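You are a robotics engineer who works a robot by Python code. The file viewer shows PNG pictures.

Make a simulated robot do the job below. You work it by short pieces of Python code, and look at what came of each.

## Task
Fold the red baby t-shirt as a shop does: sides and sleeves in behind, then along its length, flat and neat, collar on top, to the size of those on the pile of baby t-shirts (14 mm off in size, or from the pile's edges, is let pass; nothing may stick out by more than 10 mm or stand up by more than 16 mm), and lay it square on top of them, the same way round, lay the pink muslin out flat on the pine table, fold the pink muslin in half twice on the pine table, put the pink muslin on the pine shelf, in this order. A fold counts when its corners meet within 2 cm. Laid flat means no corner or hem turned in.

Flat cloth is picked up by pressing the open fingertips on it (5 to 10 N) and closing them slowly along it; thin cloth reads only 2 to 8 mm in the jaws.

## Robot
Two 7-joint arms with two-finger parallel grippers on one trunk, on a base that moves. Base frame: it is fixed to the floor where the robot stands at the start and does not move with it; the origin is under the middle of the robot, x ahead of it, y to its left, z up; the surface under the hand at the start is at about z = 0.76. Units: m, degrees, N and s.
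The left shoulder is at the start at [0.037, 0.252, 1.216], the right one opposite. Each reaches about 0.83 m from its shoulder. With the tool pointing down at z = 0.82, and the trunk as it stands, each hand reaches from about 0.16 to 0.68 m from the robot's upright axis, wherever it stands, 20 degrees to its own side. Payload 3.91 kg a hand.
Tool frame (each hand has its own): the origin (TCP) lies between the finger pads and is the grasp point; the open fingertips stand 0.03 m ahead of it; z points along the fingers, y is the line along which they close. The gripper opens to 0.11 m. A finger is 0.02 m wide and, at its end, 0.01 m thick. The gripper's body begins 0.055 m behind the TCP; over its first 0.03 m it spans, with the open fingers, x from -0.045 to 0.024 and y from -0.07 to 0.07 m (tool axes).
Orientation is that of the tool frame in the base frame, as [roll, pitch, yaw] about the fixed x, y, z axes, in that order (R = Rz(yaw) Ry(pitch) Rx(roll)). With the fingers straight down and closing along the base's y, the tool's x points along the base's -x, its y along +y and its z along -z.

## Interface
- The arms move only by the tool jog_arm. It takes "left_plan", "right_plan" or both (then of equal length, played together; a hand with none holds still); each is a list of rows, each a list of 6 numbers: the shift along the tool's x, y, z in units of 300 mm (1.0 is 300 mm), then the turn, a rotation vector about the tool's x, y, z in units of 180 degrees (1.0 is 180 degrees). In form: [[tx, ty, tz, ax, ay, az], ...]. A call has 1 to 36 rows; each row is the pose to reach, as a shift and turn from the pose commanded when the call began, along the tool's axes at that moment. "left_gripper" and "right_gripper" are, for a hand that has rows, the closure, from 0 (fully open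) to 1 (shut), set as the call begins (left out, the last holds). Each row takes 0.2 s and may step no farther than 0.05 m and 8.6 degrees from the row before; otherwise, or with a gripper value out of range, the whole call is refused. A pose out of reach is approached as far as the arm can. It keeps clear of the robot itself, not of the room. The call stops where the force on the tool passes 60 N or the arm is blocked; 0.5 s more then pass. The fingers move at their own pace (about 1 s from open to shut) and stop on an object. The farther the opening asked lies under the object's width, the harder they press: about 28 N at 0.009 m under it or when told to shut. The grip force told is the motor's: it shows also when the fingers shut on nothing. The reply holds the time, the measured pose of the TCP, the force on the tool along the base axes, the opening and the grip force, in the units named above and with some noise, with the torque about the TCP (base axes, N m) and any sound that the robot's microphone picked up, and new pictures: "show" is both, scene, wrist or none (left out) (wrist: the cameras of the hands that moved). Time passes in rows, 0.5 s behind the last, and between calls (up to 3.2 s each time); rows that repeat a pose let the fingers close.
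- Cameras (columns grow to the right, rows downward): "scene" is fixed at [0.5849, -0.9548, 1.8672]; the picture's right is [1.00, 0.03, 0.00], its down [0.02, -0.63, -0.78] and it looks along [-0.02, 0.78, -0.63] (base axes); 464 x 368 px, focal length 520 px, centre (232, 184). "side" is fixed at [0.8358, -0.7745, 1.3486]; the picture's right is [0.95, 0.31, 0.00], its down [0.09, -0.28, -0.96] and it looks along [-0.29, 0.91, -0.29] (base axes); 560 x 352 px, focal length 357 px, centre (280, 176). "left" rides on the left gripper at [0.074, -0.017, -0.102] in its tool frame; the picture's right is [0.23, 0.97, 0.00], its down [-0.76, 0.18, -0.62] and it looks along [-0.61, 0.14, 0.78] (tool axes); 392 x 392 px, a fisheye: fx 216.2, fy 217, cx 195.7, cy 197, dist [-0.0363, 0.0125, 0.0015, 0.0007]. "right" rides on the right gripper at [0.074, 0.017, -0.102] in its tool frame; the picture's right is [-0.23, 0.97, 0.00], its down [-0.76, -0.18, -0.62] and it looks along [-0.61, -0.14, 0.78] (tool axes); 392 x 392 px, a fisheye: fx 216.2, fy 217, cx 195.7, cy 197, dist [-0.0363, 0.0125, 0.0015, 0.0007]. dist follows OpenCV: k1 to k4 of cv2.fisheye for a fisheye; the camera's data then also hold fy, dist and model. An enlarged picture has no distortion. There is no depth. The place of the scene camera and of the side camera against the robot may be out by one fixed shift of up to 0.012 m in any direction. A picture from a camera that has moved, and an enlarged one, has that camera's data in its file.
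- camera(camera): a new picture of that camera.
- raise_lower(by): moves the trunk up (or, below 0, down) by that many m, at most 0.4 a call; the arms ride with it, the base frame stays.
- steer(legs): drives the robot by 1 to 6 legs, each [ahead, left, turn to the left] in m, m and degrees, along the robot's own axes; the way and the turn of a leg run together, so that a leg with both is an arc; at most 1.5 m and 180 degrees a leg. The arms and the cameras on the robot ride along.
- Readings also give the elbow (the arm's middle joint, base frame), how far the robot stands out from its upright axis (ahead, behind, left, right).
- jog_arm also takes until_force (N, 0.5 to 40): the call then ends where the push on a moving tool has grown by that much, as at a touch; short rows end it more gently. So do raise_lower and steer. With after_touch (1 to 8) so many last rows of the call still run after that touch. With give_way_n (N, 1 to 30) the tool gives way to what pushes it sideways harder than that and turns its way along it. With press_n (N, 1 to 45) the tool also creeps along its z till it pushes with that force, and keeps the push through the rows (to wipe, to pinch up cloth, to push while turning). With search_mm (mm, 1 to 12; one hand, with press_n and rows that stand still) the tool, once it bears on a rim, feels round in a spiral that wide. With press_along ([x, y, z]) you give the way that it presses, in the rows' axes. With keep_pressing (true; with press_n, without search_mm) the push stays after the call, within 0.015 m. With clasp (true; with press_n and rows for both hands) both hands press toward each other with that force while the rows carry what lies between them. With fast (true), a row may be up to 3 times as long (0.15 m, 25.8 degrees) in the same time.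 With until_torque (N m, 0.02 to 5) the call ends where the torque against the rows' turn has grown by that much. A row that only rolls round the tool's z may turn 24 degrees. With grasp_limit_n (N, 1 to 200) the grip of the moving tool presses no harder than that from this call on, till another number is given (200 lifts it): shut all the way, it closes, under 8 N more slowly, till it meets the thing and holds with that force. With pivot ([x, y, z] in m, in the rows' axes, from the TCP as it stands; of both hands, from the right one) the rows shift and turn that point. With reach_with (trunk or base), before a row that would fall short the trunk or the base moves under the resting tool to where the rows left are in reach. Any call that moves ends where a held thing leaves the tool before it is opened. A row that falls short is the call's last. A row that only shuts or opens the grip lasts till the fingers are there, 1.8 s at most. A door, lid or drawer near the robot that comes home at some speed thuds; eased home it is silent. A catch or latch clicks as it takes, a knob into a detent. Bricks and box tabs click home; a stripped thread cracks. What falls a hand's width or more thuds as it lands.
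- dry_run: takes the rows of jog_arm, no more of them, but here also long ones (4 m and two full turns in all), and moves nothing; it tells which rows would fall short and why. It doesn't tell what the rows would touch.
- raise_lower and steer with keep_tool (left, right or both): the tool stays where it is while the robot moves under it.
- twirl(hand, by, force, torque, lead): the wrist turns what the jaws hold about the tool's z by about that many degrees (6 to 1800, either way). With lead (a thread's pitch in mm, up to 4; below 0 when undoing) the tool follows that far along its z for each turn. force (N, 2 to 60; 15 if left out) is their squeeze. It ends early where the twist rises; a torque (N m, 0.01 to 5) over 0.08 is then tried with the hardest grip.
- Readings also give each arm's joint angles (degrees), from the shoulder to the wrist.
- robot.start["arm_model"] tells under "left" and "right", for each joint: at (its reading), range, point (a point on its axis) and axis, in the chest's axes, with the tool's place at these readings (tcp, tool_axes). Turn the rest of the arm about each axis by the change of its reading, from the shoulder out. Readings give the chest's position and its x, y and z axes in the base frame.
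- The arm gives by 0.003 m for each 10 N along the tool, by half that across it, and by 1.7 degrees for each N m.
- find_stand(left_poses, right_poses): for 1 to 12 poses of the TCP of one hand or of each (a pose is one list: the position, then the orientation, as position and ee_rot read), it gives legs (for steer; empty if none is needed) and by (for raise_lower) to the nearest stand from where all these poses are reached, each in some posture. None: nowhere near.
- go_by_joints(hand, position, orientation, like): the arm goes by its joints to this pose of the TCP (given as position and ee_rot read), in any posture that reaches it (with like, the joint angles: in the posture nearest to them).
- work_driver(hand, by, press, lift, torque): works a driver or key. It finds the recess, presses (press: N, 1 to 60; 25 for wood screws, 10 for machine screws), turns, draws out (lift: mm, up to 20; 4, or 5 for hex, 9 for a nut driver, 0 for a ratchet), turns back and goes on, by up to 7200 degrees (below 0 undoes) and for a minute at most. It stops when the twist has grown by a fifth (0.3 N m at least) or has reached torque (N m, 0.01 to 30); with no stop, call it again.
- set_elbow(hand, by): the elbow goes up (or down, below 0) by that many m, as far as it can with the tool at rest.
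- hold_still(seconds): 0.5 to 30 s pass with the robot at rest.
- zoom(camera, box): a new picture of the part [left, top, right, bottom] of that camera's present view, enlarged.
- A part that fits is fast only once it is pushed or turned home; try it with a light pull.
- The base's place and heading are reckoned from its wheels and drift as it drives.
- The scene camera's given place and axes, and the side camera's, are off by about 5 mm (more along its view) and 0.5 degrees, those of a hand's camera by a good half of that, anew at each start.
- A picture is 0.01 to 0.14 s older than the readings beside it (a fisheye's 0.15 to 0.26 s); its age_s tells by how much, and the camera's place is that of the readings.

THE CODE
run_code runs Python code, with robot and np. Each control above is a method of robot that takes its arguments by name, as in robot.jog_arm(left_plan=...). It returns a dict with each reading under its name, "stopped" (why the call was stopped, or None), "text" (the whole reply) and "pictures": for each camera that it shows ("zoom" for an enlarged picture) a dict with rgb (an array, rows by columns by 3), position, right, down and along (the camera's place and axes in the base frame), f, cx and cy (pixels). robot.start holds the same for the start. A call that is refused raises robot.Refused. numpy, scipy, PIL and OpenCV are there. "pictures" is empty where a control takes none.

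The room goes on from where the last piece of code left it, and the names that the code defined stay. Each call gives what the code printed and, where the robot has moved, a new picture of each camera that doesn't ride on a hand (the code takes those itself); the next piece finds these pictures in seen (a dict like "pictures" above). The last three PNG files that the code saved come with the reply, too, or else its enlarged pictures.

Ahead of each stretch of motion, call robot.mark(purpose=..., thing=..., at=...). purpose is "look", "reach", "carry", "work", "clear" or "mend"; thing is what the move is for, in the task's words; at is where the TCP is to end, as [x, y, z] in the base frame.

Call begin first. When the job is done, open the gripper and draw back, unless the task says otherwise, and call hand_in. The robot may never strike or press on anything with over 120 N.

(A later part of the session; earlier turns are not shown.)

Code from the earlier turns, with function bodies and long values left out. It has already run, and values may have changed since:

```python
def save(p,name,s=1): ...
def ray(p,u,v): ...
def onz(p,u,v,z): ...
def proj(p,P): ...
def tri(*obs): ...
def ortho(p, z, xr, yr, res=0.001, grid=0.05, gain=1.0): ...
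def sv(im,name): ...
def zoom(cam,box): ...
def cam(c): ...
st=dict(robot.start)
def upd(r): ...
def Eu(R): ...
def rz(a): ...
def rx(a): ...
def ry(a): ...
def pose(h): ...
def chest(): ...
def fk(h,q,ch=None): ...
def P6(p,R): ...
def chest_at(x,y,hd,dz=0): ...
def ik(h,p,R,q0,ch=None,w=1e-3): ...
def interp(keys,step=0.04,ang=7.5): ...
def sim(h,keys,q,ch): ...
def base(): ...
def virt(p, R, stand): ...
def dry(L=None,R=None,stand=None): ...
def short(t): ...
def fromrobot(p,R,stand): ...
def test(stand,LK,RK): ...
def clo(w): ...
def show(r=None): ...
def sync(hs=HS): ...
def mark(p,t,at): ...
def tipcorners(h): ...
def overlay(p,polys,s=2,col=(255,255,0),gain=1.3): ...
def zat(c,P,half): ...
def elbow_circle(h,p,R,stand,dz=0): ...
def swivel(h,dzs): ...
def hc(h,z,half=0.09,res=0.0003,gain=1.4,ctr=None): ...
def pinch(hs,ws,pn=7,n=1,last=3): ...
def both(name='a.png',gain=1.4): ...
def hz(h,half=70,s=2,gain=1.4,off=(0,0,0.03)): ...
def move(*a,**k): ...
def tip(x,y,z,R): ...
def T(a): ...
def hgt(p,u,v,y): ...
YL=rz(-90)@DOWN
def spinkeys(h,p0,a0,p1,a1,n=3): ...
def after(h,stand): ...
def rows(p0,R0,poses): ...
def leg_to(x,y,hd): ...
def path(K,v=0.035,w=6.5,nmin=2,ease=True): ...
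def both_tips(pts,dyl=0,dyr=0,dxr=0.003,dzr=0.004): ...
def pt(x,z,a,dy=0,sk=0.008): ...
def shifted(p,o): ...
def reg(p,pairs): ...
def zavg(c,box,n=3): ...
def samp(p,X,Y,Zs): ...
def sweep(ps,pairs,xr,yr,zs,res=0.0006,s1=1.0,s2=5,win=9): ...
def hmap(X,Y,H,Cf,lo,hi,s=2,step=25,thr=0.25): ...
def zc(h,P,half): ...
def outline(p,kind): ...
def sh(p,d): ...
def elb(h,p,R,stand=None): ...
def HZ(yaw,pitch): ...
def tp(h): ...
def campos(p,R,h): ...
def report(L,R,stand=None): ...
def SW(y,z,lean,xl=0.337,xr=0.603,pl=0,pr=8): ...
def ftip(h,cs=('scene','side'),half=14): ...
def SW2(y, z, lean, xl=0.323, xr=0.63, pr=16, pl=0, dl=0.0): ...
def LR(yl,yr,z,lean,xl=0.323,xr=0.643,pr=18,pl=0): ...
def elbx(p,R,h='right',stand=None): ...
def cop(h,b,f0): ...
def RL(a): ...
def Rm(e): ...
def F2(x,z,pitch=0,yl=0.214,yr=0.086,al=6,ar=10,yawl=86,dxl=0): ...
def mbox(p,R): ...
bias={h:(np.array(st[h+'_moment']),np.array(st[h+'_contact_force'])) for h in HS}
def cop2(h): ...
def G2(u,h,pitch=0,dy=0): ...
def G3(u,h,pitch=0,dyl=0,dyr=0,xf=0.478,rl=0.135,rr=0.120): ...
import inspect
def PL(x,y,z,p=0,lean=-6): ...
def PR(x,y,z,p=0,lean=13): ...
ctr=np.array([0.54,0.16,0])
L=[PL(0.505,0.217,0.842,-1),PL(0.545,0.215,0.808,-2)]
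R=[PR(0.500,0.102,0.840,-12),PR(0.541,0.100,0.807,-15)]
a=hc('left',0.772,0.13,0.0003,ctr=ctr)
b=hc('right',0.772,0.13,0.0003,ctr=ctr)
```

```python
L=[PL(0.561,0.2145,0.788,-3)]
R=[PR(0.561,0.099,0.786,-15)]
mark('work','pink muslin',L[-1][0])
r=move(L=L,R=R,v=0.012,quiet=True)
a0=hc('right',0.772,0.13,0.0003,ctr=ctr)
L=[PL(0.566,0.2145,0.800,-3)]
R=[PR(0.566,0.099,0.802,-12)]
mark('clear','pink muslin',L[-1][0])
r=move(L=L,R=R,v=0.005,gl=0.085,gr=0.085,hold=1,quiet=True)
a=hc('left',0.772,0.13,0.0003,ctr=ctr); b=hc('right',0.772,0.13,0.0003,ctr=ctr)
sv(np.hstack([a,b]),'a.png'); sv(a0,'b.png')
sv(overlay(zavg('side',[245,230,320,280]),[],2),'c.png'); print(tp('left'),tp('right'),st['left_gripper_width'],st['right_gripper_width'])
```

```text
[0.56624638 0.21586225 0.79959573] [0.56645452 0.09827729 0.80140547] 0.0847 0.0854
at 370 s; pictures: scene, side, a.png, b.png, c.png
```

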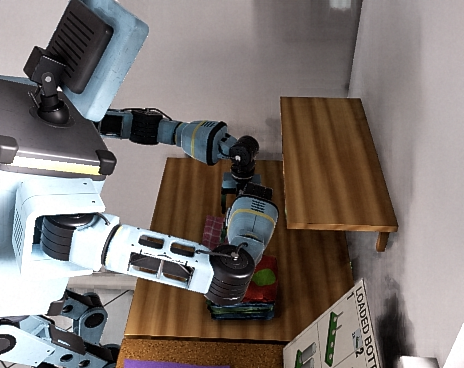

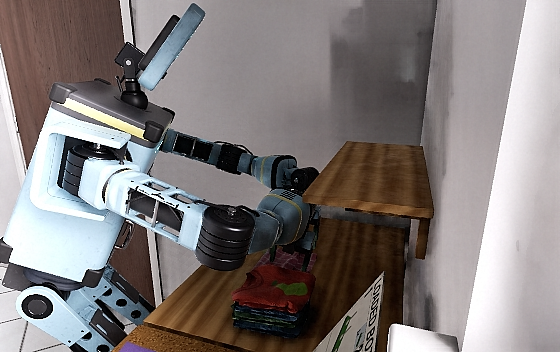

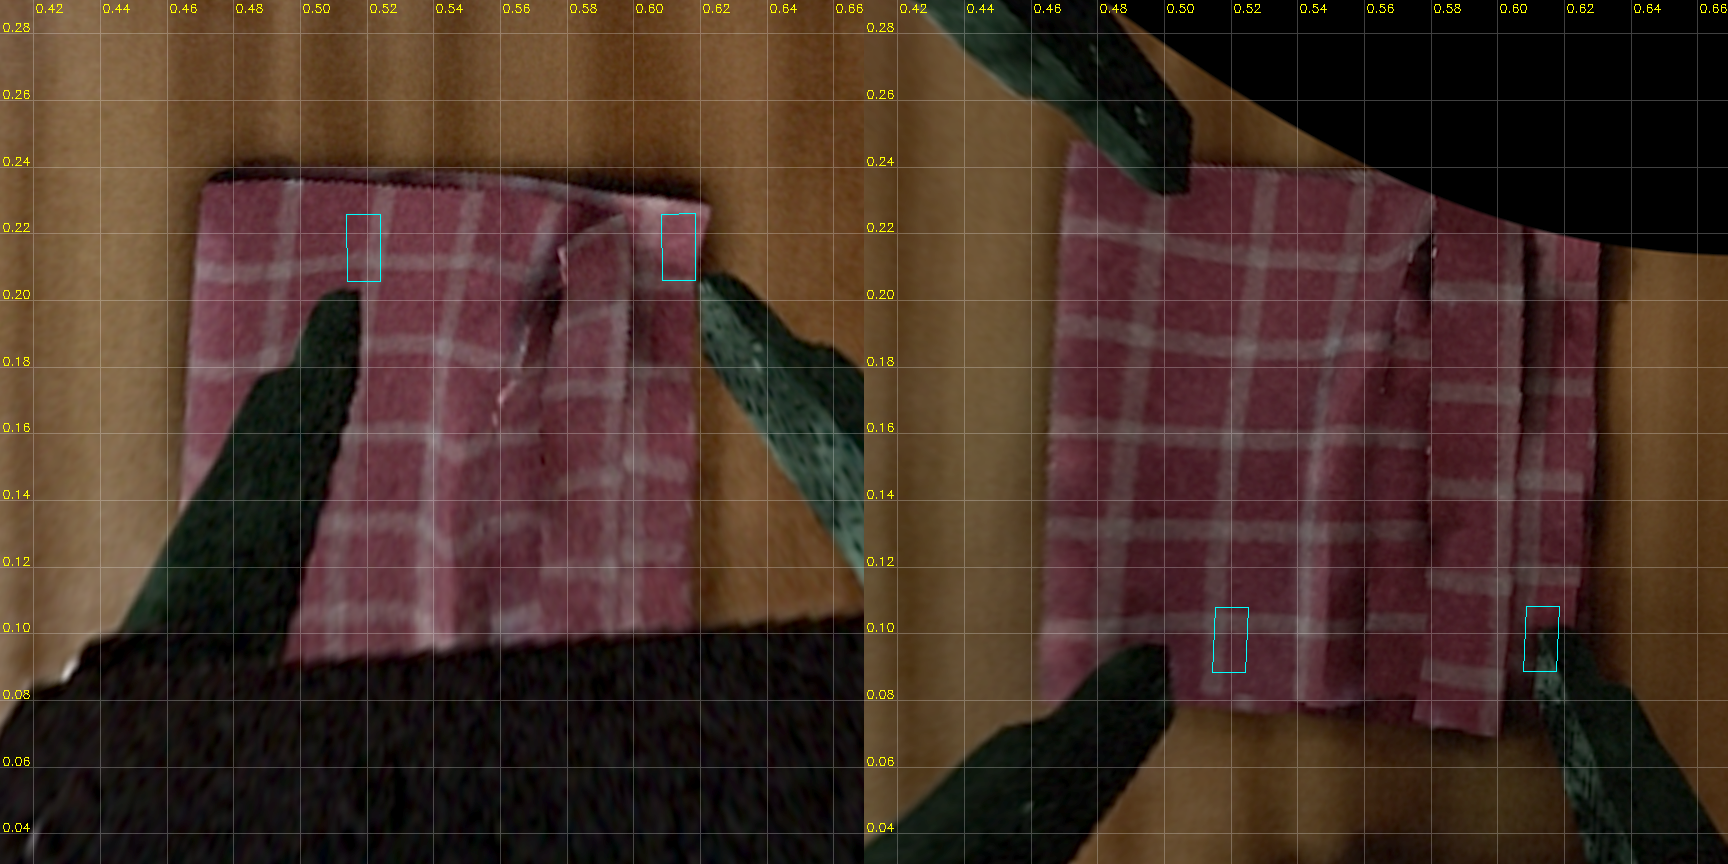

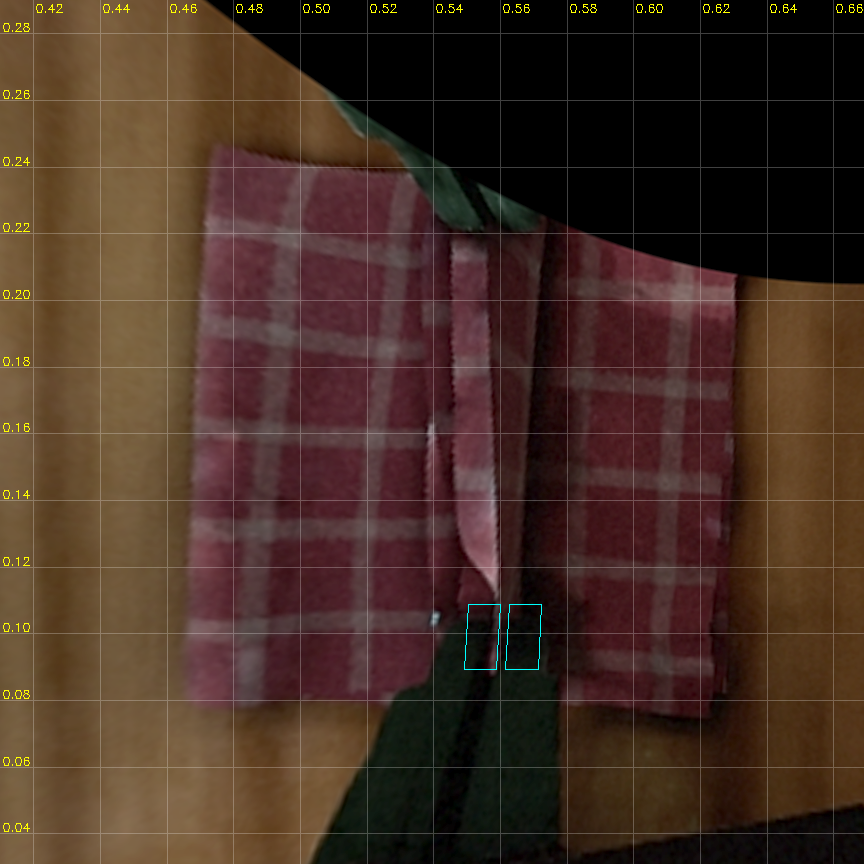

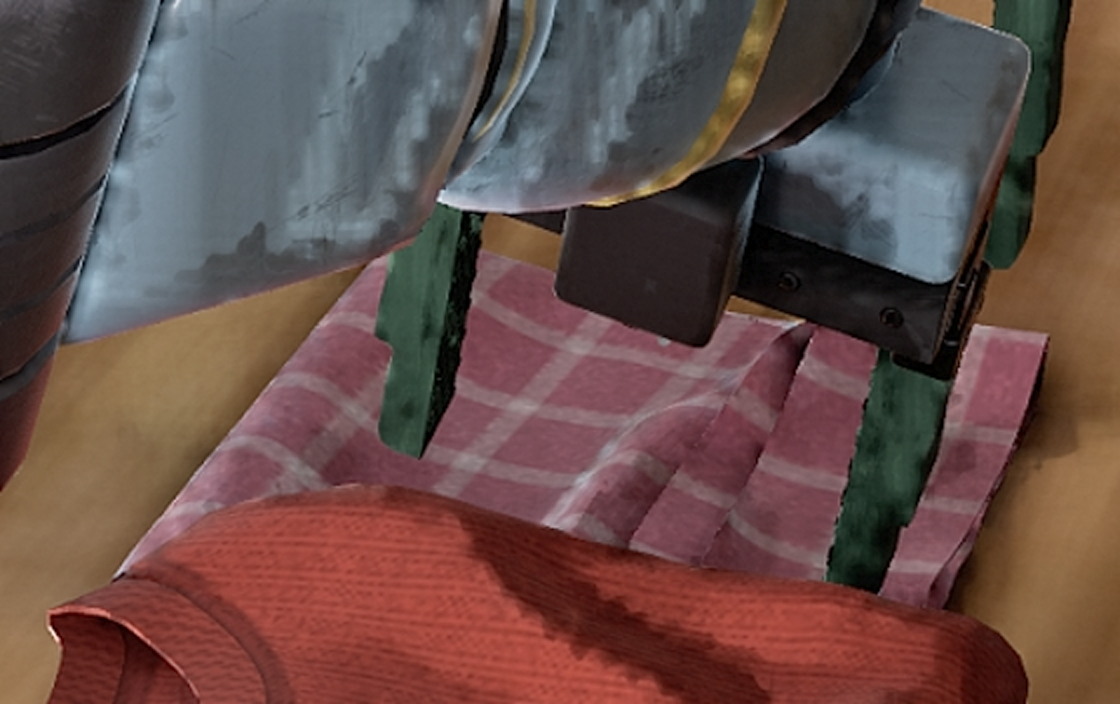

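```python
a=overlay(zc('left',np.array([0.578,0.19,0.778]),42),[],2,gain=1.6)
b=overlay(zc('right',np.array([0.575,0.10,0.778]),48),[],2,gain=1.6)
c=overlay(zc('right',np.array([0.575,0.19,0.778]),55),[],2,gain=1.6)
sv(np.hstack([a,b]),'a.png'); sv(c,'b.png')
sv(overlay(zavg('side',[272,245,312,270]),[],2),'c.png')
```

```text
at 370 s; pictures: a.png, b.png, c.png
```

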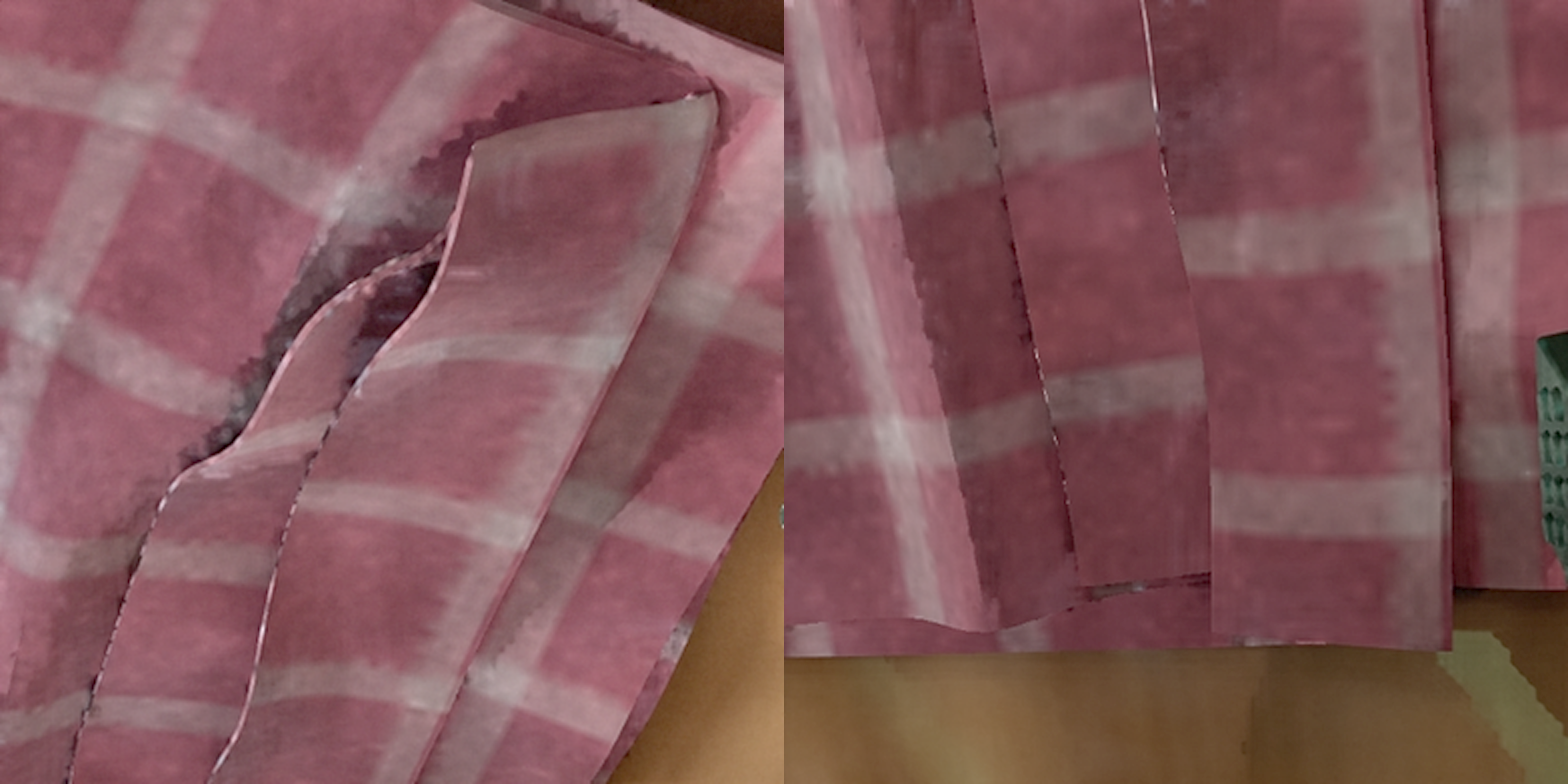

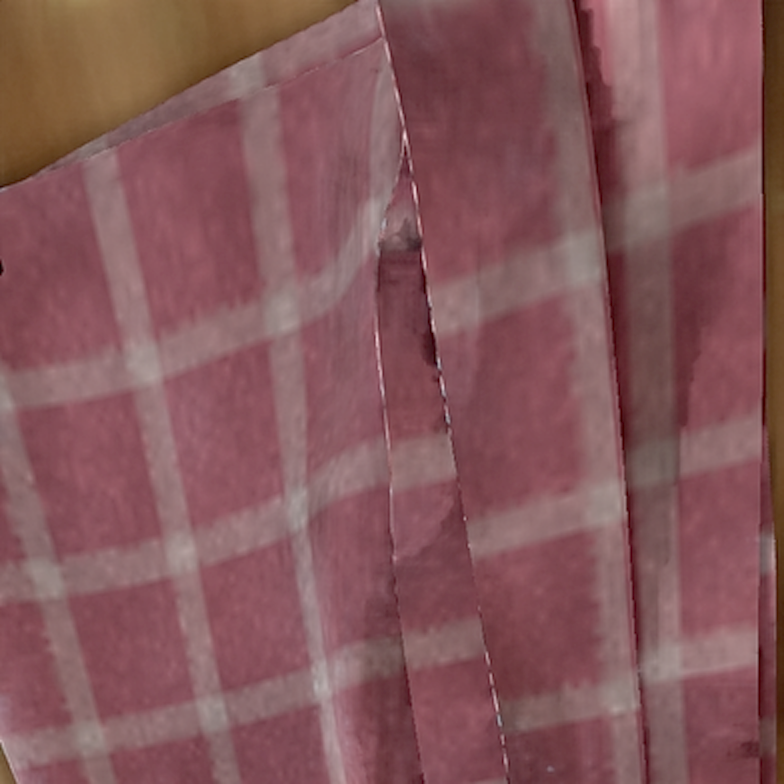

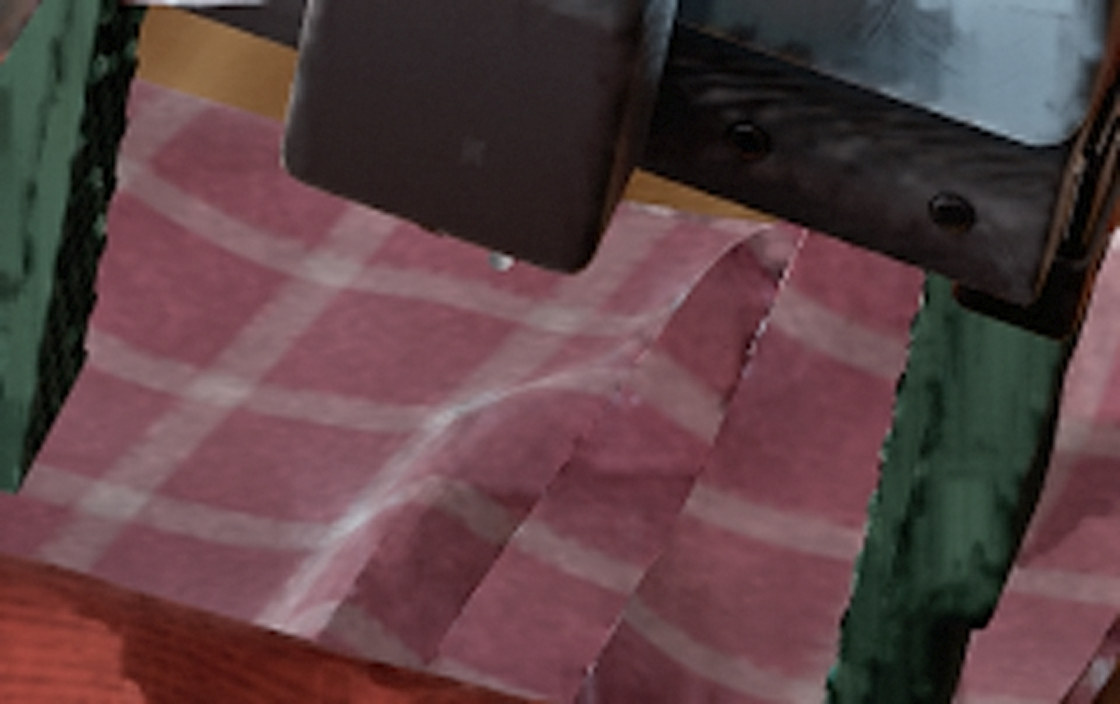

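```python
zl=zc('left',np.array([0.578,0.19,0.778]),42); zr1=zc('right',np.array([0.575,0.10,0.778]),48); zr2=zc('right',np.array([0.575,0.19,0.778]),55)
zl2=zc('left',np.array([0.575,0.15,0.778]),50)
zs=zavg('side',[272,245,312,270])
sv(overlay(zl2,[],2,gain=1.6),'a.png')
```

```text
at 370 s; pictures: a.png
```

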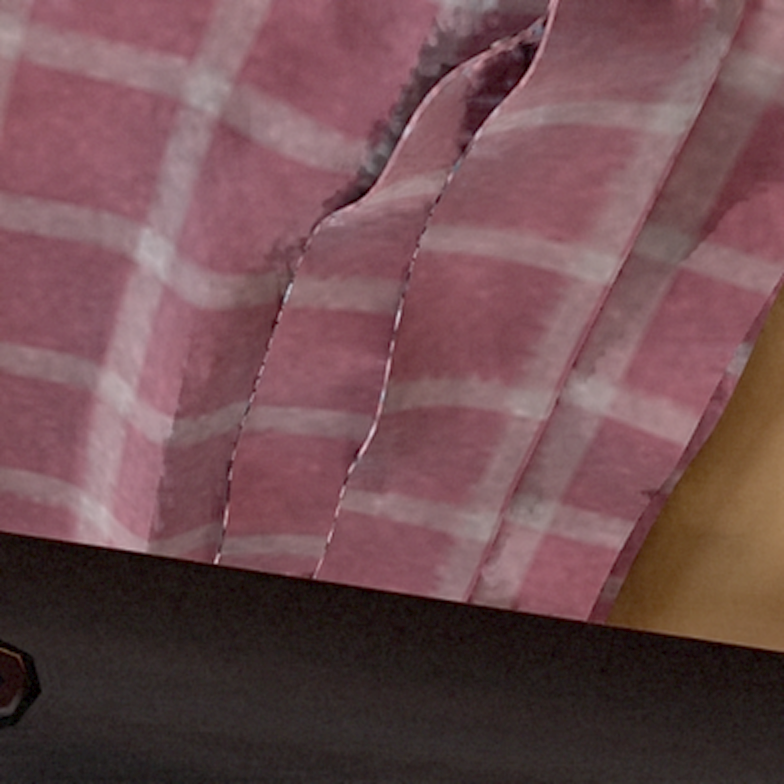

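```python
pts={'outer s1':((487,125),(435,312)),'outer s2':((420,238),(472,535)),'outer s3':((385,400),(503,715)),'inner s2':((365,200),(390,455)),'inner s3':((288,292),(402,650)),
'crease s1':((690,122),(600,258)),'crease s2':((615,268),(620,505)),'crease s3':((555,410),(635,685)),'#3 s2':((205,92),(297,510)),'#3 s3':((152,245),(322,685))}
for k,(a_,b_) in pts.items():
    X,e=tri((zl2,a_[0]/2,a_[1]/2),(zr2,b_[0]/2,b_[1]/2)); print(k,X.round(4),np.round(e,4), onz(zl2,a_[0]/2,a_[1]/2,X[2]).round(4), onz(zr2,b_[0]/2,b_[1]/2,X[2]).round(4))
pts={'outer s4':((345,500),(1182,248)),'inner s4':((247,418),(997,140)),'inner s5':((220,548),(1047,405)),'crease s4':((500,528),(1435,228)),'#3 s4':((113,392),(828,178)),'#3 s5':((90,515),(890,432))}
for k,(a_,b_) in pts.items():
    X,e=tri((zl2,a_[0]/2,a_[1]/2),(zr1,(b_[0]-784)/2,b_[1]/2)); print(k,X.round(4),np.round(e,4), onz(zl2,a_[0]/2,a_[1]/2,X[2]).round(4), onz(zr1,(b_[0]-784)/2,b_[1]/2,X[2]).round(4))
for k,(u,v,z) in {'corner':(475,143,0.79),'inner raised':(330,305,0.785),'crease corner':(715,92,0.778),'#4 s1':(345,210,0.772),'#3 s1':(145,110,0.774)}.items():
    print(k,[onz(zl,u/2,v/2,zz).round(4) for zz in (z-0.005,z,z+0.005)])
```

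```text
outer s1 [0.5793 0.1983 0.7812] [0.004 0.004] [0.5755 0.1969 0.7812] [0.5831 0.1993 0.7812]
outer s2 [0.5768 0.1719 0.7715] [0.004 0.004] [0.5731 0.1703 0.7715] [0.5808 0.1729 0.7715]
outer s3 [0.5778 0.1431 0.773 ] [0.0032 0.0032] [0.5748 0.1416 0.773 ] [0.5809 0.144  0.773 ]
inner s2 [0.5681 0.1841 0.7813] [0.0037 0.0037] [0.5646 0.1825 0.7813] [0.5718 0.185  0.7813]
inner s3 [0.5611 0.1584 0.7723] [0.0028 0.0028] [0.5585 0.1569 0.7723] [0.5639 0.1591 0.7723]
crease s1 [0.6032 0.199  0.7728] [0.0043 0.0043] [0.599  0.1979 0.7728] [0.6073 0.2004 0.7728]
crease s2 [0.6026 0.17   0.7669] [0.0036 0.0036] [0.5992 0.1689 0.7669] [0.606  0.1711 0.7669]
crease s3 [0.6021 0.1425 0.7676] [0.0032 0.0032] [0.599  0.1414 0.7676] [0.6051 0.1435 0.7676]
#3 s2 [0.5462 0.185  0.7698] [0.0029 0.0029] [0.5435 0.1836 0.7698] [0.5492 0.1855 0.7698]
#3 s3 [0.542  0.1571 0.768 ] [0.0024 0.0024] [0.5398 0.1557 0.768 ] [0.5445 0.1576 0.768 ]
outer s4 [0.5762 0.1152 0.7688] [0.0024 0.0024] [0.574  0.1138 0.7688] [0.5786 0.1159 0.7688]
inner s4 [0.5591 0.1296 0.7696] [0.0024 0.0024] [0.5569 0.1281 0.7696] [0.5615 0.1303 0.7696]
inner s5 [0.5592 0.102  0.7723] [0.0021 0.0021] [0.5573 0.1005 0.7723] [0.5613 0.1027 0.7723]
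crease s4 [0.6015 0.1117 0.7651] [0.0027 0.0027] [0.599  0.1105 0.7651] [0.6041 0.1126 0.7651]
#3 s4 [0.5397 0.1297 0.7702] [0.0023 0.0023] [0.5376 0.1281 0.7702] [0.5421 0.1303 0.7702]
#3 s5 [0.5389 0.1013 0.7704] [0.0024 0.0024] [0.5367 0.0994 0.7704] [0.5415 0.1022 0.7704]
corner [array([0.5772, 0.2234, 0.785 ]), array([0.5765, 0.2262, 0.79  ]), array([0.5757, 0.229 , 0.795 ])]
inner raised [array([0.5699, 0.201 , 0.78  ]), array([0.5695, 0.2045, 0.785 ]), array([0.569, 0.208, 0.79 ])]
crease corner [array([0.5974, 0.2271, 0.773 ]), array([0.5961, 0.2295, 0.778 ]), array([0.5947, 0.232 , 0.783 ])]
#4 s1 [array([0.5699, 0.203 , 0.767 ]), array([0.5695, 0.2061, 0.772 ]), array([0.5691, 0.2092, 0.777 ])]
#3 s1 [array([0.5496, 0.2094, 0.769 ]), array([0.5498, 0.2124, 0.774 ]), array([0.5501, 0.2154, 0.779 ])]
at 370 s; pictures: none, as the robot has not moved
```

```python
def FP(x,y,z,R,w,s=-1):
    # pose that puts the pad-side tip edge of one finger at x,y,z
    return (np.array([x,y,z])-R@np.array([0,s*w/2,0.03]),R)
RL=ry(-20)@rx(-10)@YL
L=[FP(0.535,0.208,0.797,ry(-10)@rx(-9)@YL,0.085),FP(0.548,0.205,0.786,RL,0.085)]
R=[PR(0.540,0.100,0.800,-5),PR(0.517,0.100,0.783,0)]
report(L,R)
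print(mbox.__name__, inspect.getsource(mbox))
mark('reach','pink muslin',R[-1][0])
r=move(L=L,R=R,v=0.012,gr=0.03,hold=1,quiet=True)
bias['right']=(np.array(st['right_moment']),np.array(st['right_contact_force']))
r=move(R=[PR(0.517,0.100,0.762,0)],v=0.003,until_force=3,ease=False)
print(tp('right'),cop2('right'))
a=hc('left',0.772,0.13,0.0003,ctr=ctr); b=hc('right',0.772,0.13,0.0003,ctr=ctr)
sv(np.hstack([a,b]),'a.png')
a=overlay(zc('left',np.array([0.57,0.19,0.778]),50),[],2,gain=1.6)
b=overlay(zc('right',np.array([0.565,0.17,0.778]),75),[],2,gain=1.6)
sv(np.hstack([a,b]),'b.png')
```

```text
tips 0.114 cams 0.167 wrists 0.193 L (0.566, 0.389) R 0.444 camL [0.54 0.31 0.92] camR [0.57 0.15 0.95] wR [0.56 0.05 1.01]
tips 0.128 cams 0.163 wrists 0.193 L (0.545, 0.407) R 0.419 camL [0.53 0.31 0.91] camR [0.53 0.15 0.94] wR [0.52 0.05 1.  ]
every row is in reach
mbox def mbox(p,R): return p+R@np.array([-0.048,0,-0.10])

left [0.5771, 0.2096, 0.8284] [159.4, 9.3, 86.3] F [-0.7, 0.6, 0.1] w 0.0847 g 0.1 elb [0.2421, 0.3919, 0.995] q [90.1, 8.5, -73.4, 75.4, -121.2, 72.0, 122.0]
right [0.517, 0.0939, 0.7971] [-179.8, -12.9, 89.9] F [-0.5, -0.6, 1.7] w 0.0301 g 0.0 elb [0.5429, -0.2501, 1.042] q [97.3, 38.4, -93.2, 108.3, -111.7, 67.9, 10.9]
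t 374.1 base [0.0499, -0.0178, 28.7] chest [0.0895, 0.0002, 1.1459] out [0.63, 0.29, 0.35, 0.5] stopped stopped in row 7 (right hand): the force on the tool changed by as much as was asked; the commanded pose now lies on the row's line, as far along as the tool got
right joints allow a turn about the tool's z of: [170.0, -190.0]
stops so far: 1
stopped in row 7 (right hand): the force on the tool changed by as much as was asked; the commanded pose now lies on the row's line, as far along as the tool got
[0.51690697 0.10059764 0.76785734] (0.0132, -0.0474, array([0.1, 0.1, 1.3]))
at 374 s; pictures: scene, side, a.png, b.png
```

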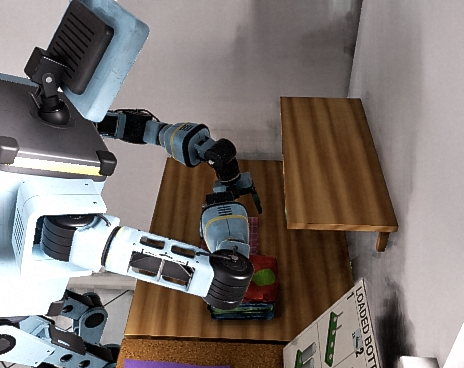

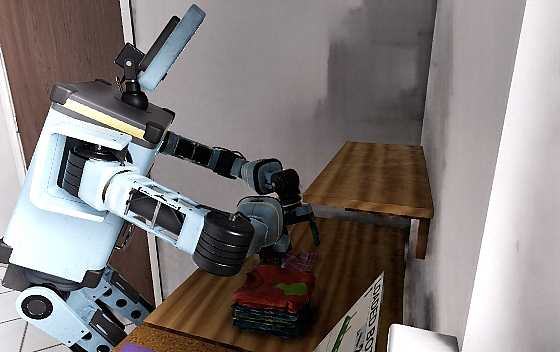

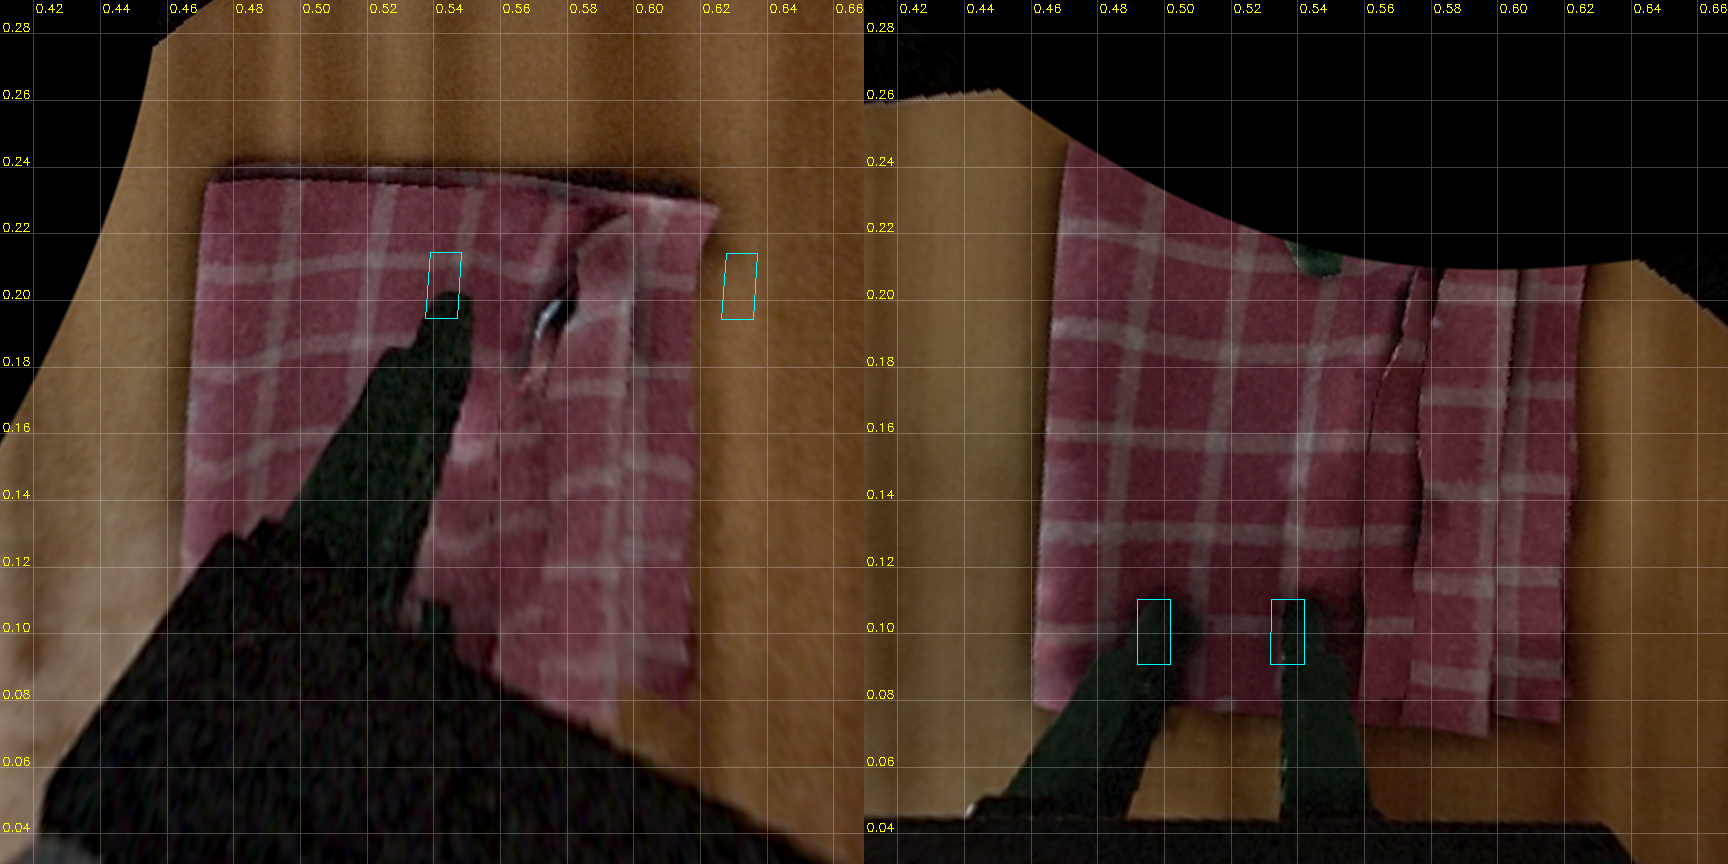

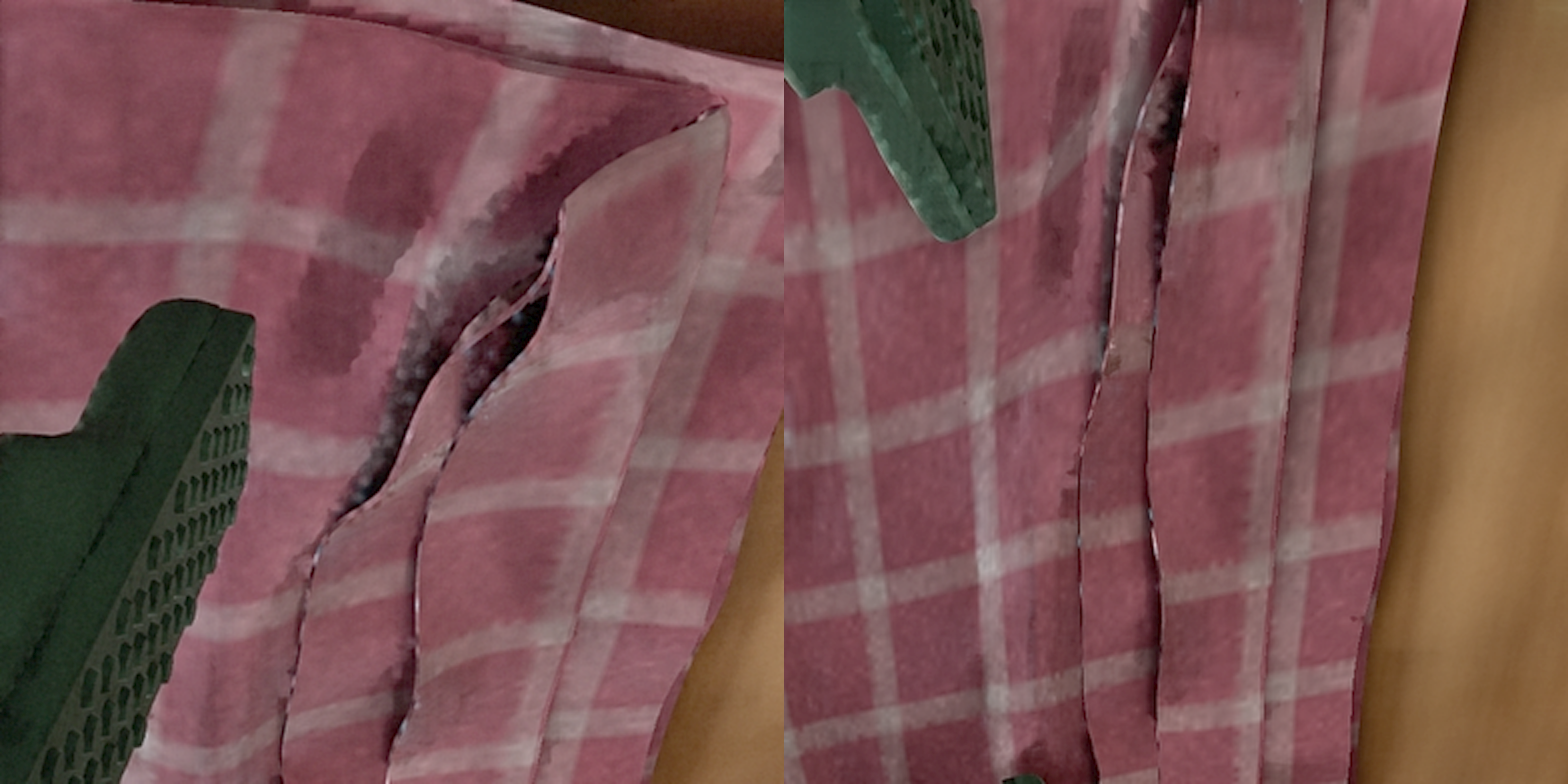

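```python
zr_=tp('right')[2]-0.0008
L=[FP(0.557,0.204,0.774,RL,0.085),FP(0.566,0.203,0.7715,RL,0.085),FP(0.583,0.203,0.773,RL,0.085)]
R=[PR(0.517,0.1003,zr_,0)]*3
mark('mend','pink muslin',L[-1][0])
r=move(L=L,R=R,v=0.006)
def look2(Pl=(0.585,0.195,0.778),Pr=(0.575,0.17,0.778),hl=50,hr=75,name='b.png'):
    a=overlay(zc('left',np.array(Pl),hl),[],2,gain=1.6); b=overlay(zc('right',np.array(Pr),hr),[],2,gain=1.6); sv(np.hstack([a,b]),name)
look2()
sv(overlay(zavg('side',[262,235,322,275]),[],2),'c.png')
```

```text
left [0.6127, 0.2088, 0.8156] [159.5, 9.4, 86.3] F [-0.4, 0.7, -0.3] w 0.0847 g 0.0 elb [0.263, 0.3591, 1.0011] q [91.3, 1.9, -72.9, 61.5, -119.8, 68.5, 115.2]
right [0.5171, 0.0938, 0.7968] [-179.9, -12.9, 89.9] F [-0.4, -0.8, 2.8] w 0.0301 g 0.0 elb [0.5429, -0.2501, 1.042] q [97.3, 38.4, -93.2, 108.2, -111.8, 67.9, 10.9]
t 376.1 base [0.0499, -0.0178, 28.7] chest [0.0895, 0.0001, 1.1459] out [0.66, 0.29, 0.32, 0.5] stopped None
left joints allow a turn about the tool's z of: [290.0, -60.0]
right joints allow a turn about the tool's z of: [210.0, -190.0]
stops so far: 1
at 376 s; pictures: scene, side, b.png, c.png
```

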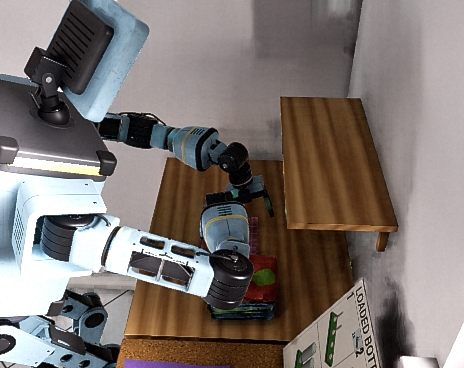

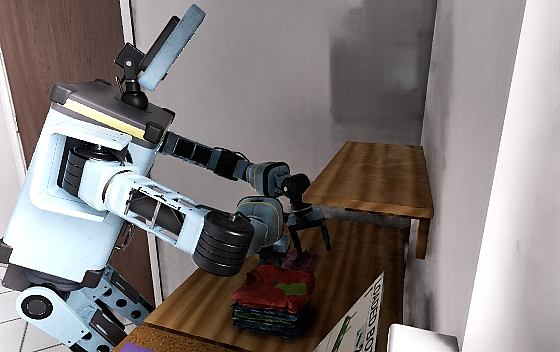

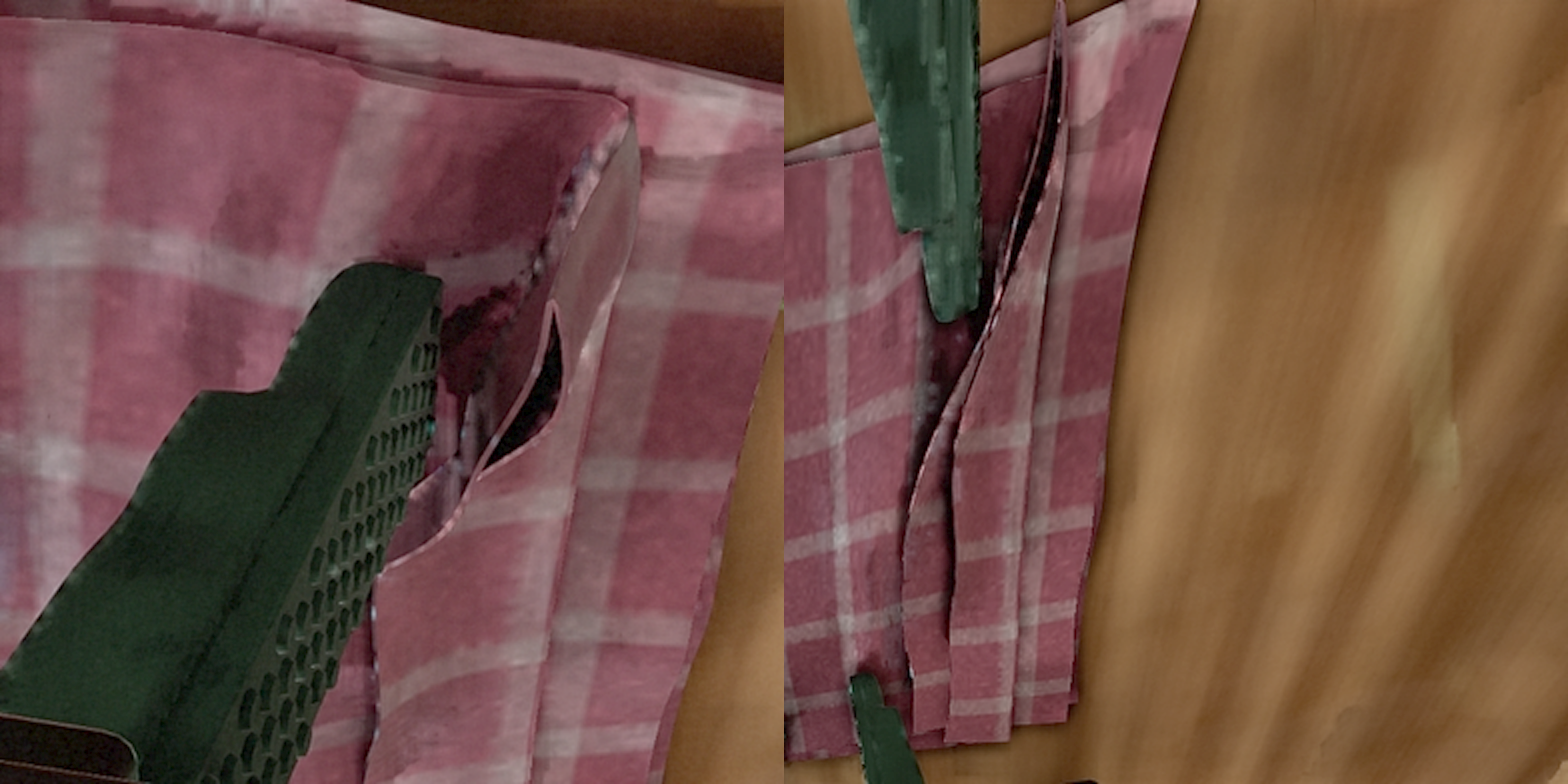

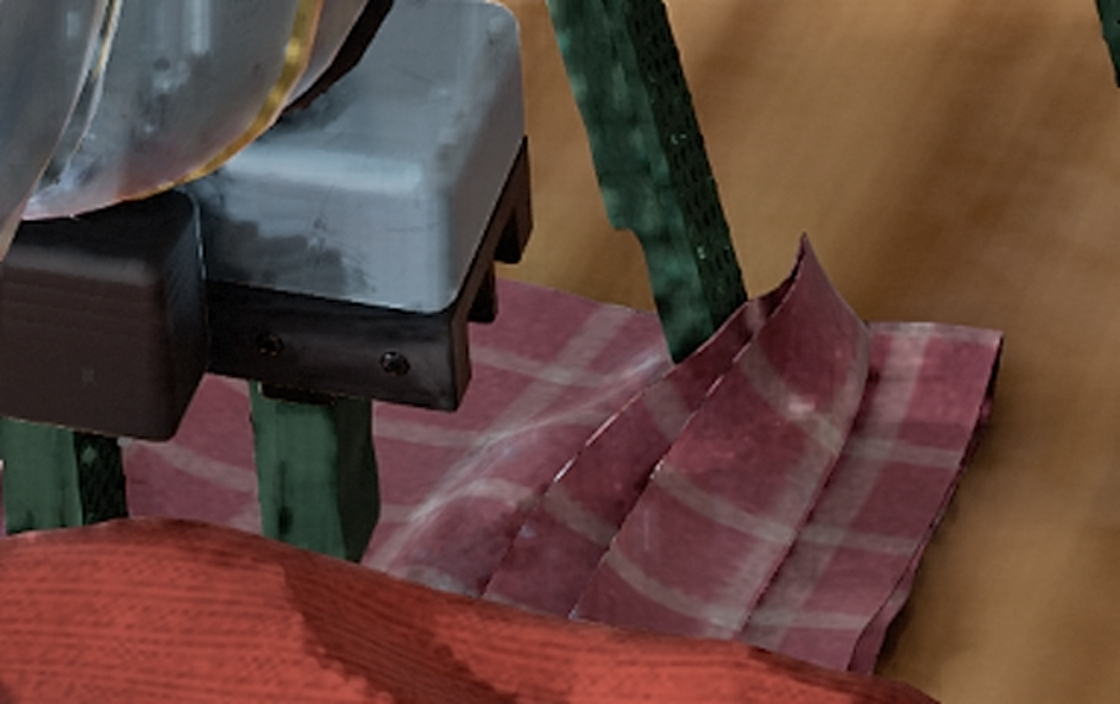

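```python
L=[FP(0.598,0.200,0.777,RL,0.085),FP(0.616,0.197,0.776,RL,0.085)]
mark('mend','pink muslin',L[-1][0])
r=move(L=L,v=0.007)
look2(Pl=(0.605,0.19,0.778),hl=60)
sv(overlay(zavg('side',[262,235,322,275]),[],2),'c.png')
```

```text
left [0.6459, 0.2013, 0.818] [160.1, 9.5, 86.8] F [-0.5, 0.7, 0.0] w 0.0847 g 0.1 elb [0.287, 0.317, 1.0201] q [94.1, -6.6, -71.5, 45.2, -117.5, 66.4, 108.1]
right [0.5171, 0.0938, 0.7968] [-179.9, -12.9, 89.9] F [-0.4, -0.6, 2.7] w 0.0301 g 0.1 elb [0.5429, -0.2501, 1.042] q [97.3, 38.4, -93.2, 108.2, -111.8, 67.9, 10.9]
t 377.8 base [0.0499, -0.0178, 28.7] chest [0.0895, 0.0001, 1.1459] out [0.69, 0.29, 0.31, 0.5] stopped None
left joints allow a turn about the tool's z of: [280.0, -70.0]
stops so far: 1
at 378 s; pictures: scene, side, b.png, c.png
```

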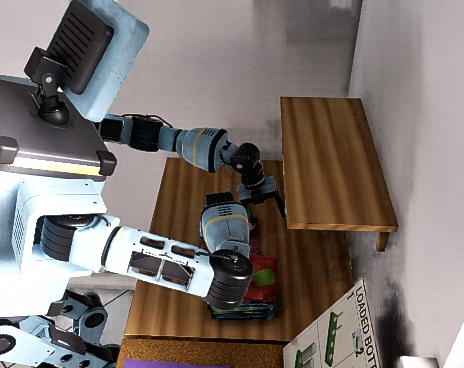

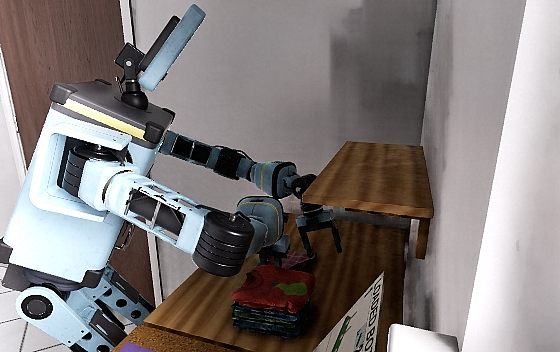

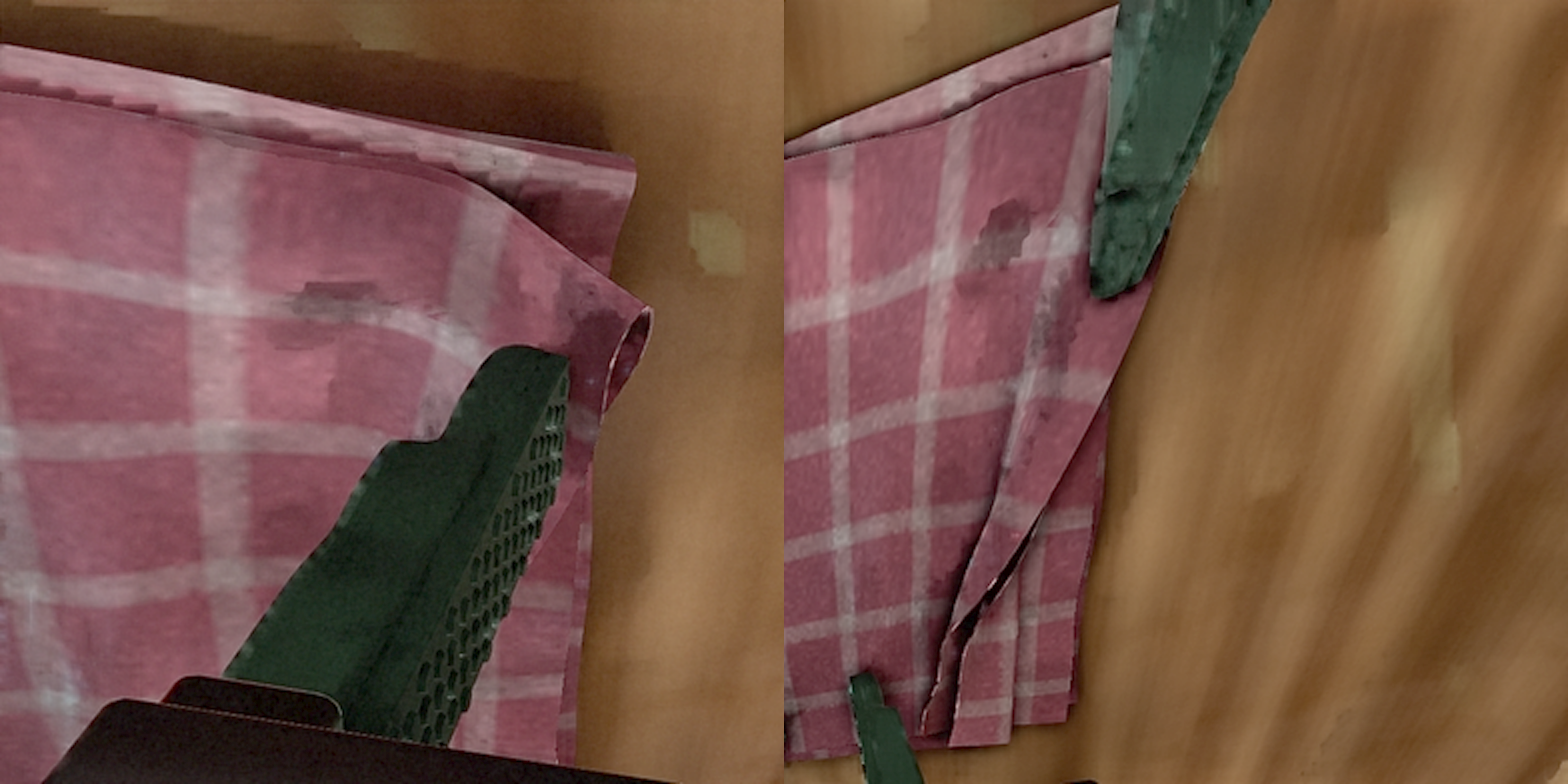

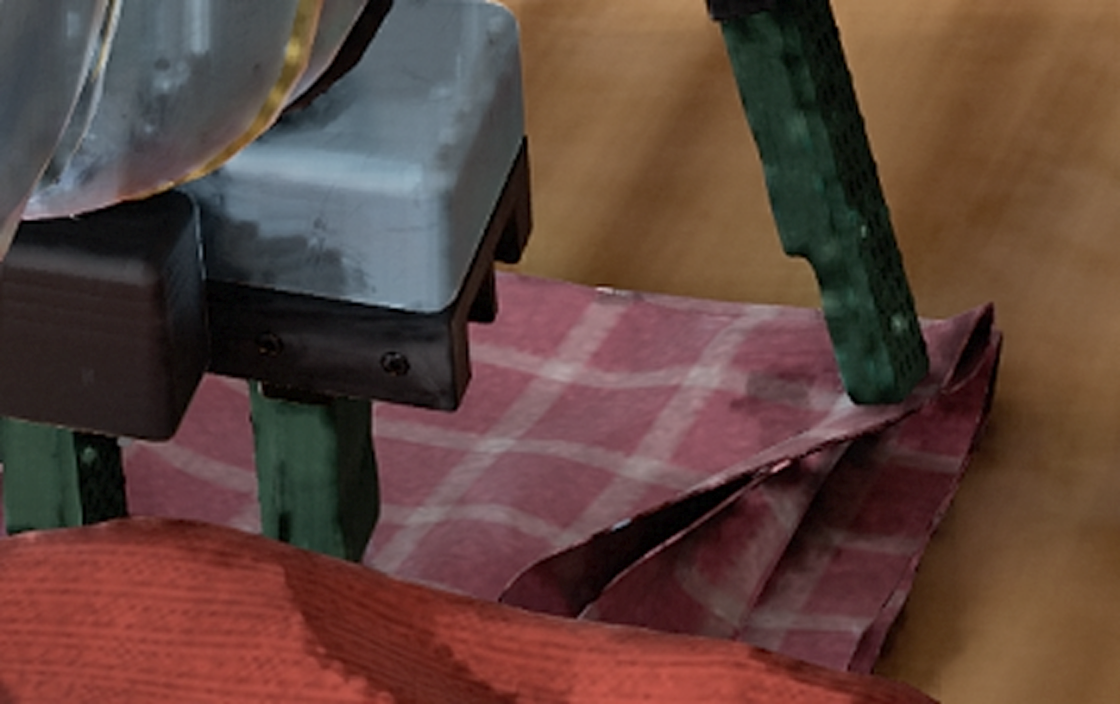

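```python
RL2=ry(-14)@rx(-19)@YL
mark('mend','pink muslin',FP(0.612,0.203,0.77,RL2,0.085)[0])
bias['left']=(np.array(st['left_moment']),np.array(st['left_contact_force']))
r=move(L=[FP(0.613,0.202,0.777,RL2,0.085)],v=0.007,w=4,quiet=True)
r=move(L=[FP(0.613,0.202,0.764,RL2,0.085)],v=0.003,until_force=3.5,ease=False,quiet=True)
P,Rr_=pose('left'); print((P+Rr_@np.array([0,-0.0425,0.03])).round(4),st['left_contact_force'],r['stopped'])
RR=ry(-22)@rx(13)@YL
mark('mend','pink muslin',FP(0.545,0.114,0.778,RR,0.085)[0])
r=move(R=[PR(0.519,0.103,0.800,6)],v=0.015,quiet=True)
r=move(R=[FP(0.520,0.110,0.795,RR,0.085),FP(0.543,0.114,0.779,RR,0.085)],v=0.012,gr=0.085)
look2(Pl=(0.605,0.19,0.778),hl=60,Pr=(0.58,0.125,0.778),hr=65)
a=hc('left',0.772,0.13,0.0003,ctr=ctr); b=hc('right',0.772,0.13,0.0003,ctr=ctr)
sv(np.hstack([a,b]),'a.png')
```

```text
[0.6127 0.2021 0.7639] [-0.4, 1.2, 0.3] None
left [0.6473, 0.2121, 0.8018] [165.4, 18.4, 85.5] F [0.1, 0.9, 0.3] w 0.0847 g 0.0 elb [0.302, 0.2771, 1.0378] q [96.1, -14.4, -64.5, 21.1, -106.2, 67.3, 87.9]
right [0.5707, 0.1078, 0.8219] [157.5, -12.1, 95.1] F [-1.2, -0.2, 0.7] w 0.0854 g 0.0 elb [0.548, -0.2341, 1.055] q [100.8, 36.0, -96.1, 109.8, -132.8, 73.5, 17.4]
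t 385.0 base [0.0499, -0.0178, 28.7] chest [0.0896, 0.0002, 1.1459] out [0.7, 0.29, 0.32, 0.49] stopped None
right joints allow a turn about the tool's z of: [190.0, -220.0]
stops so far: 1
at 385 s; pictures: scene, side, b.png, a.png
```

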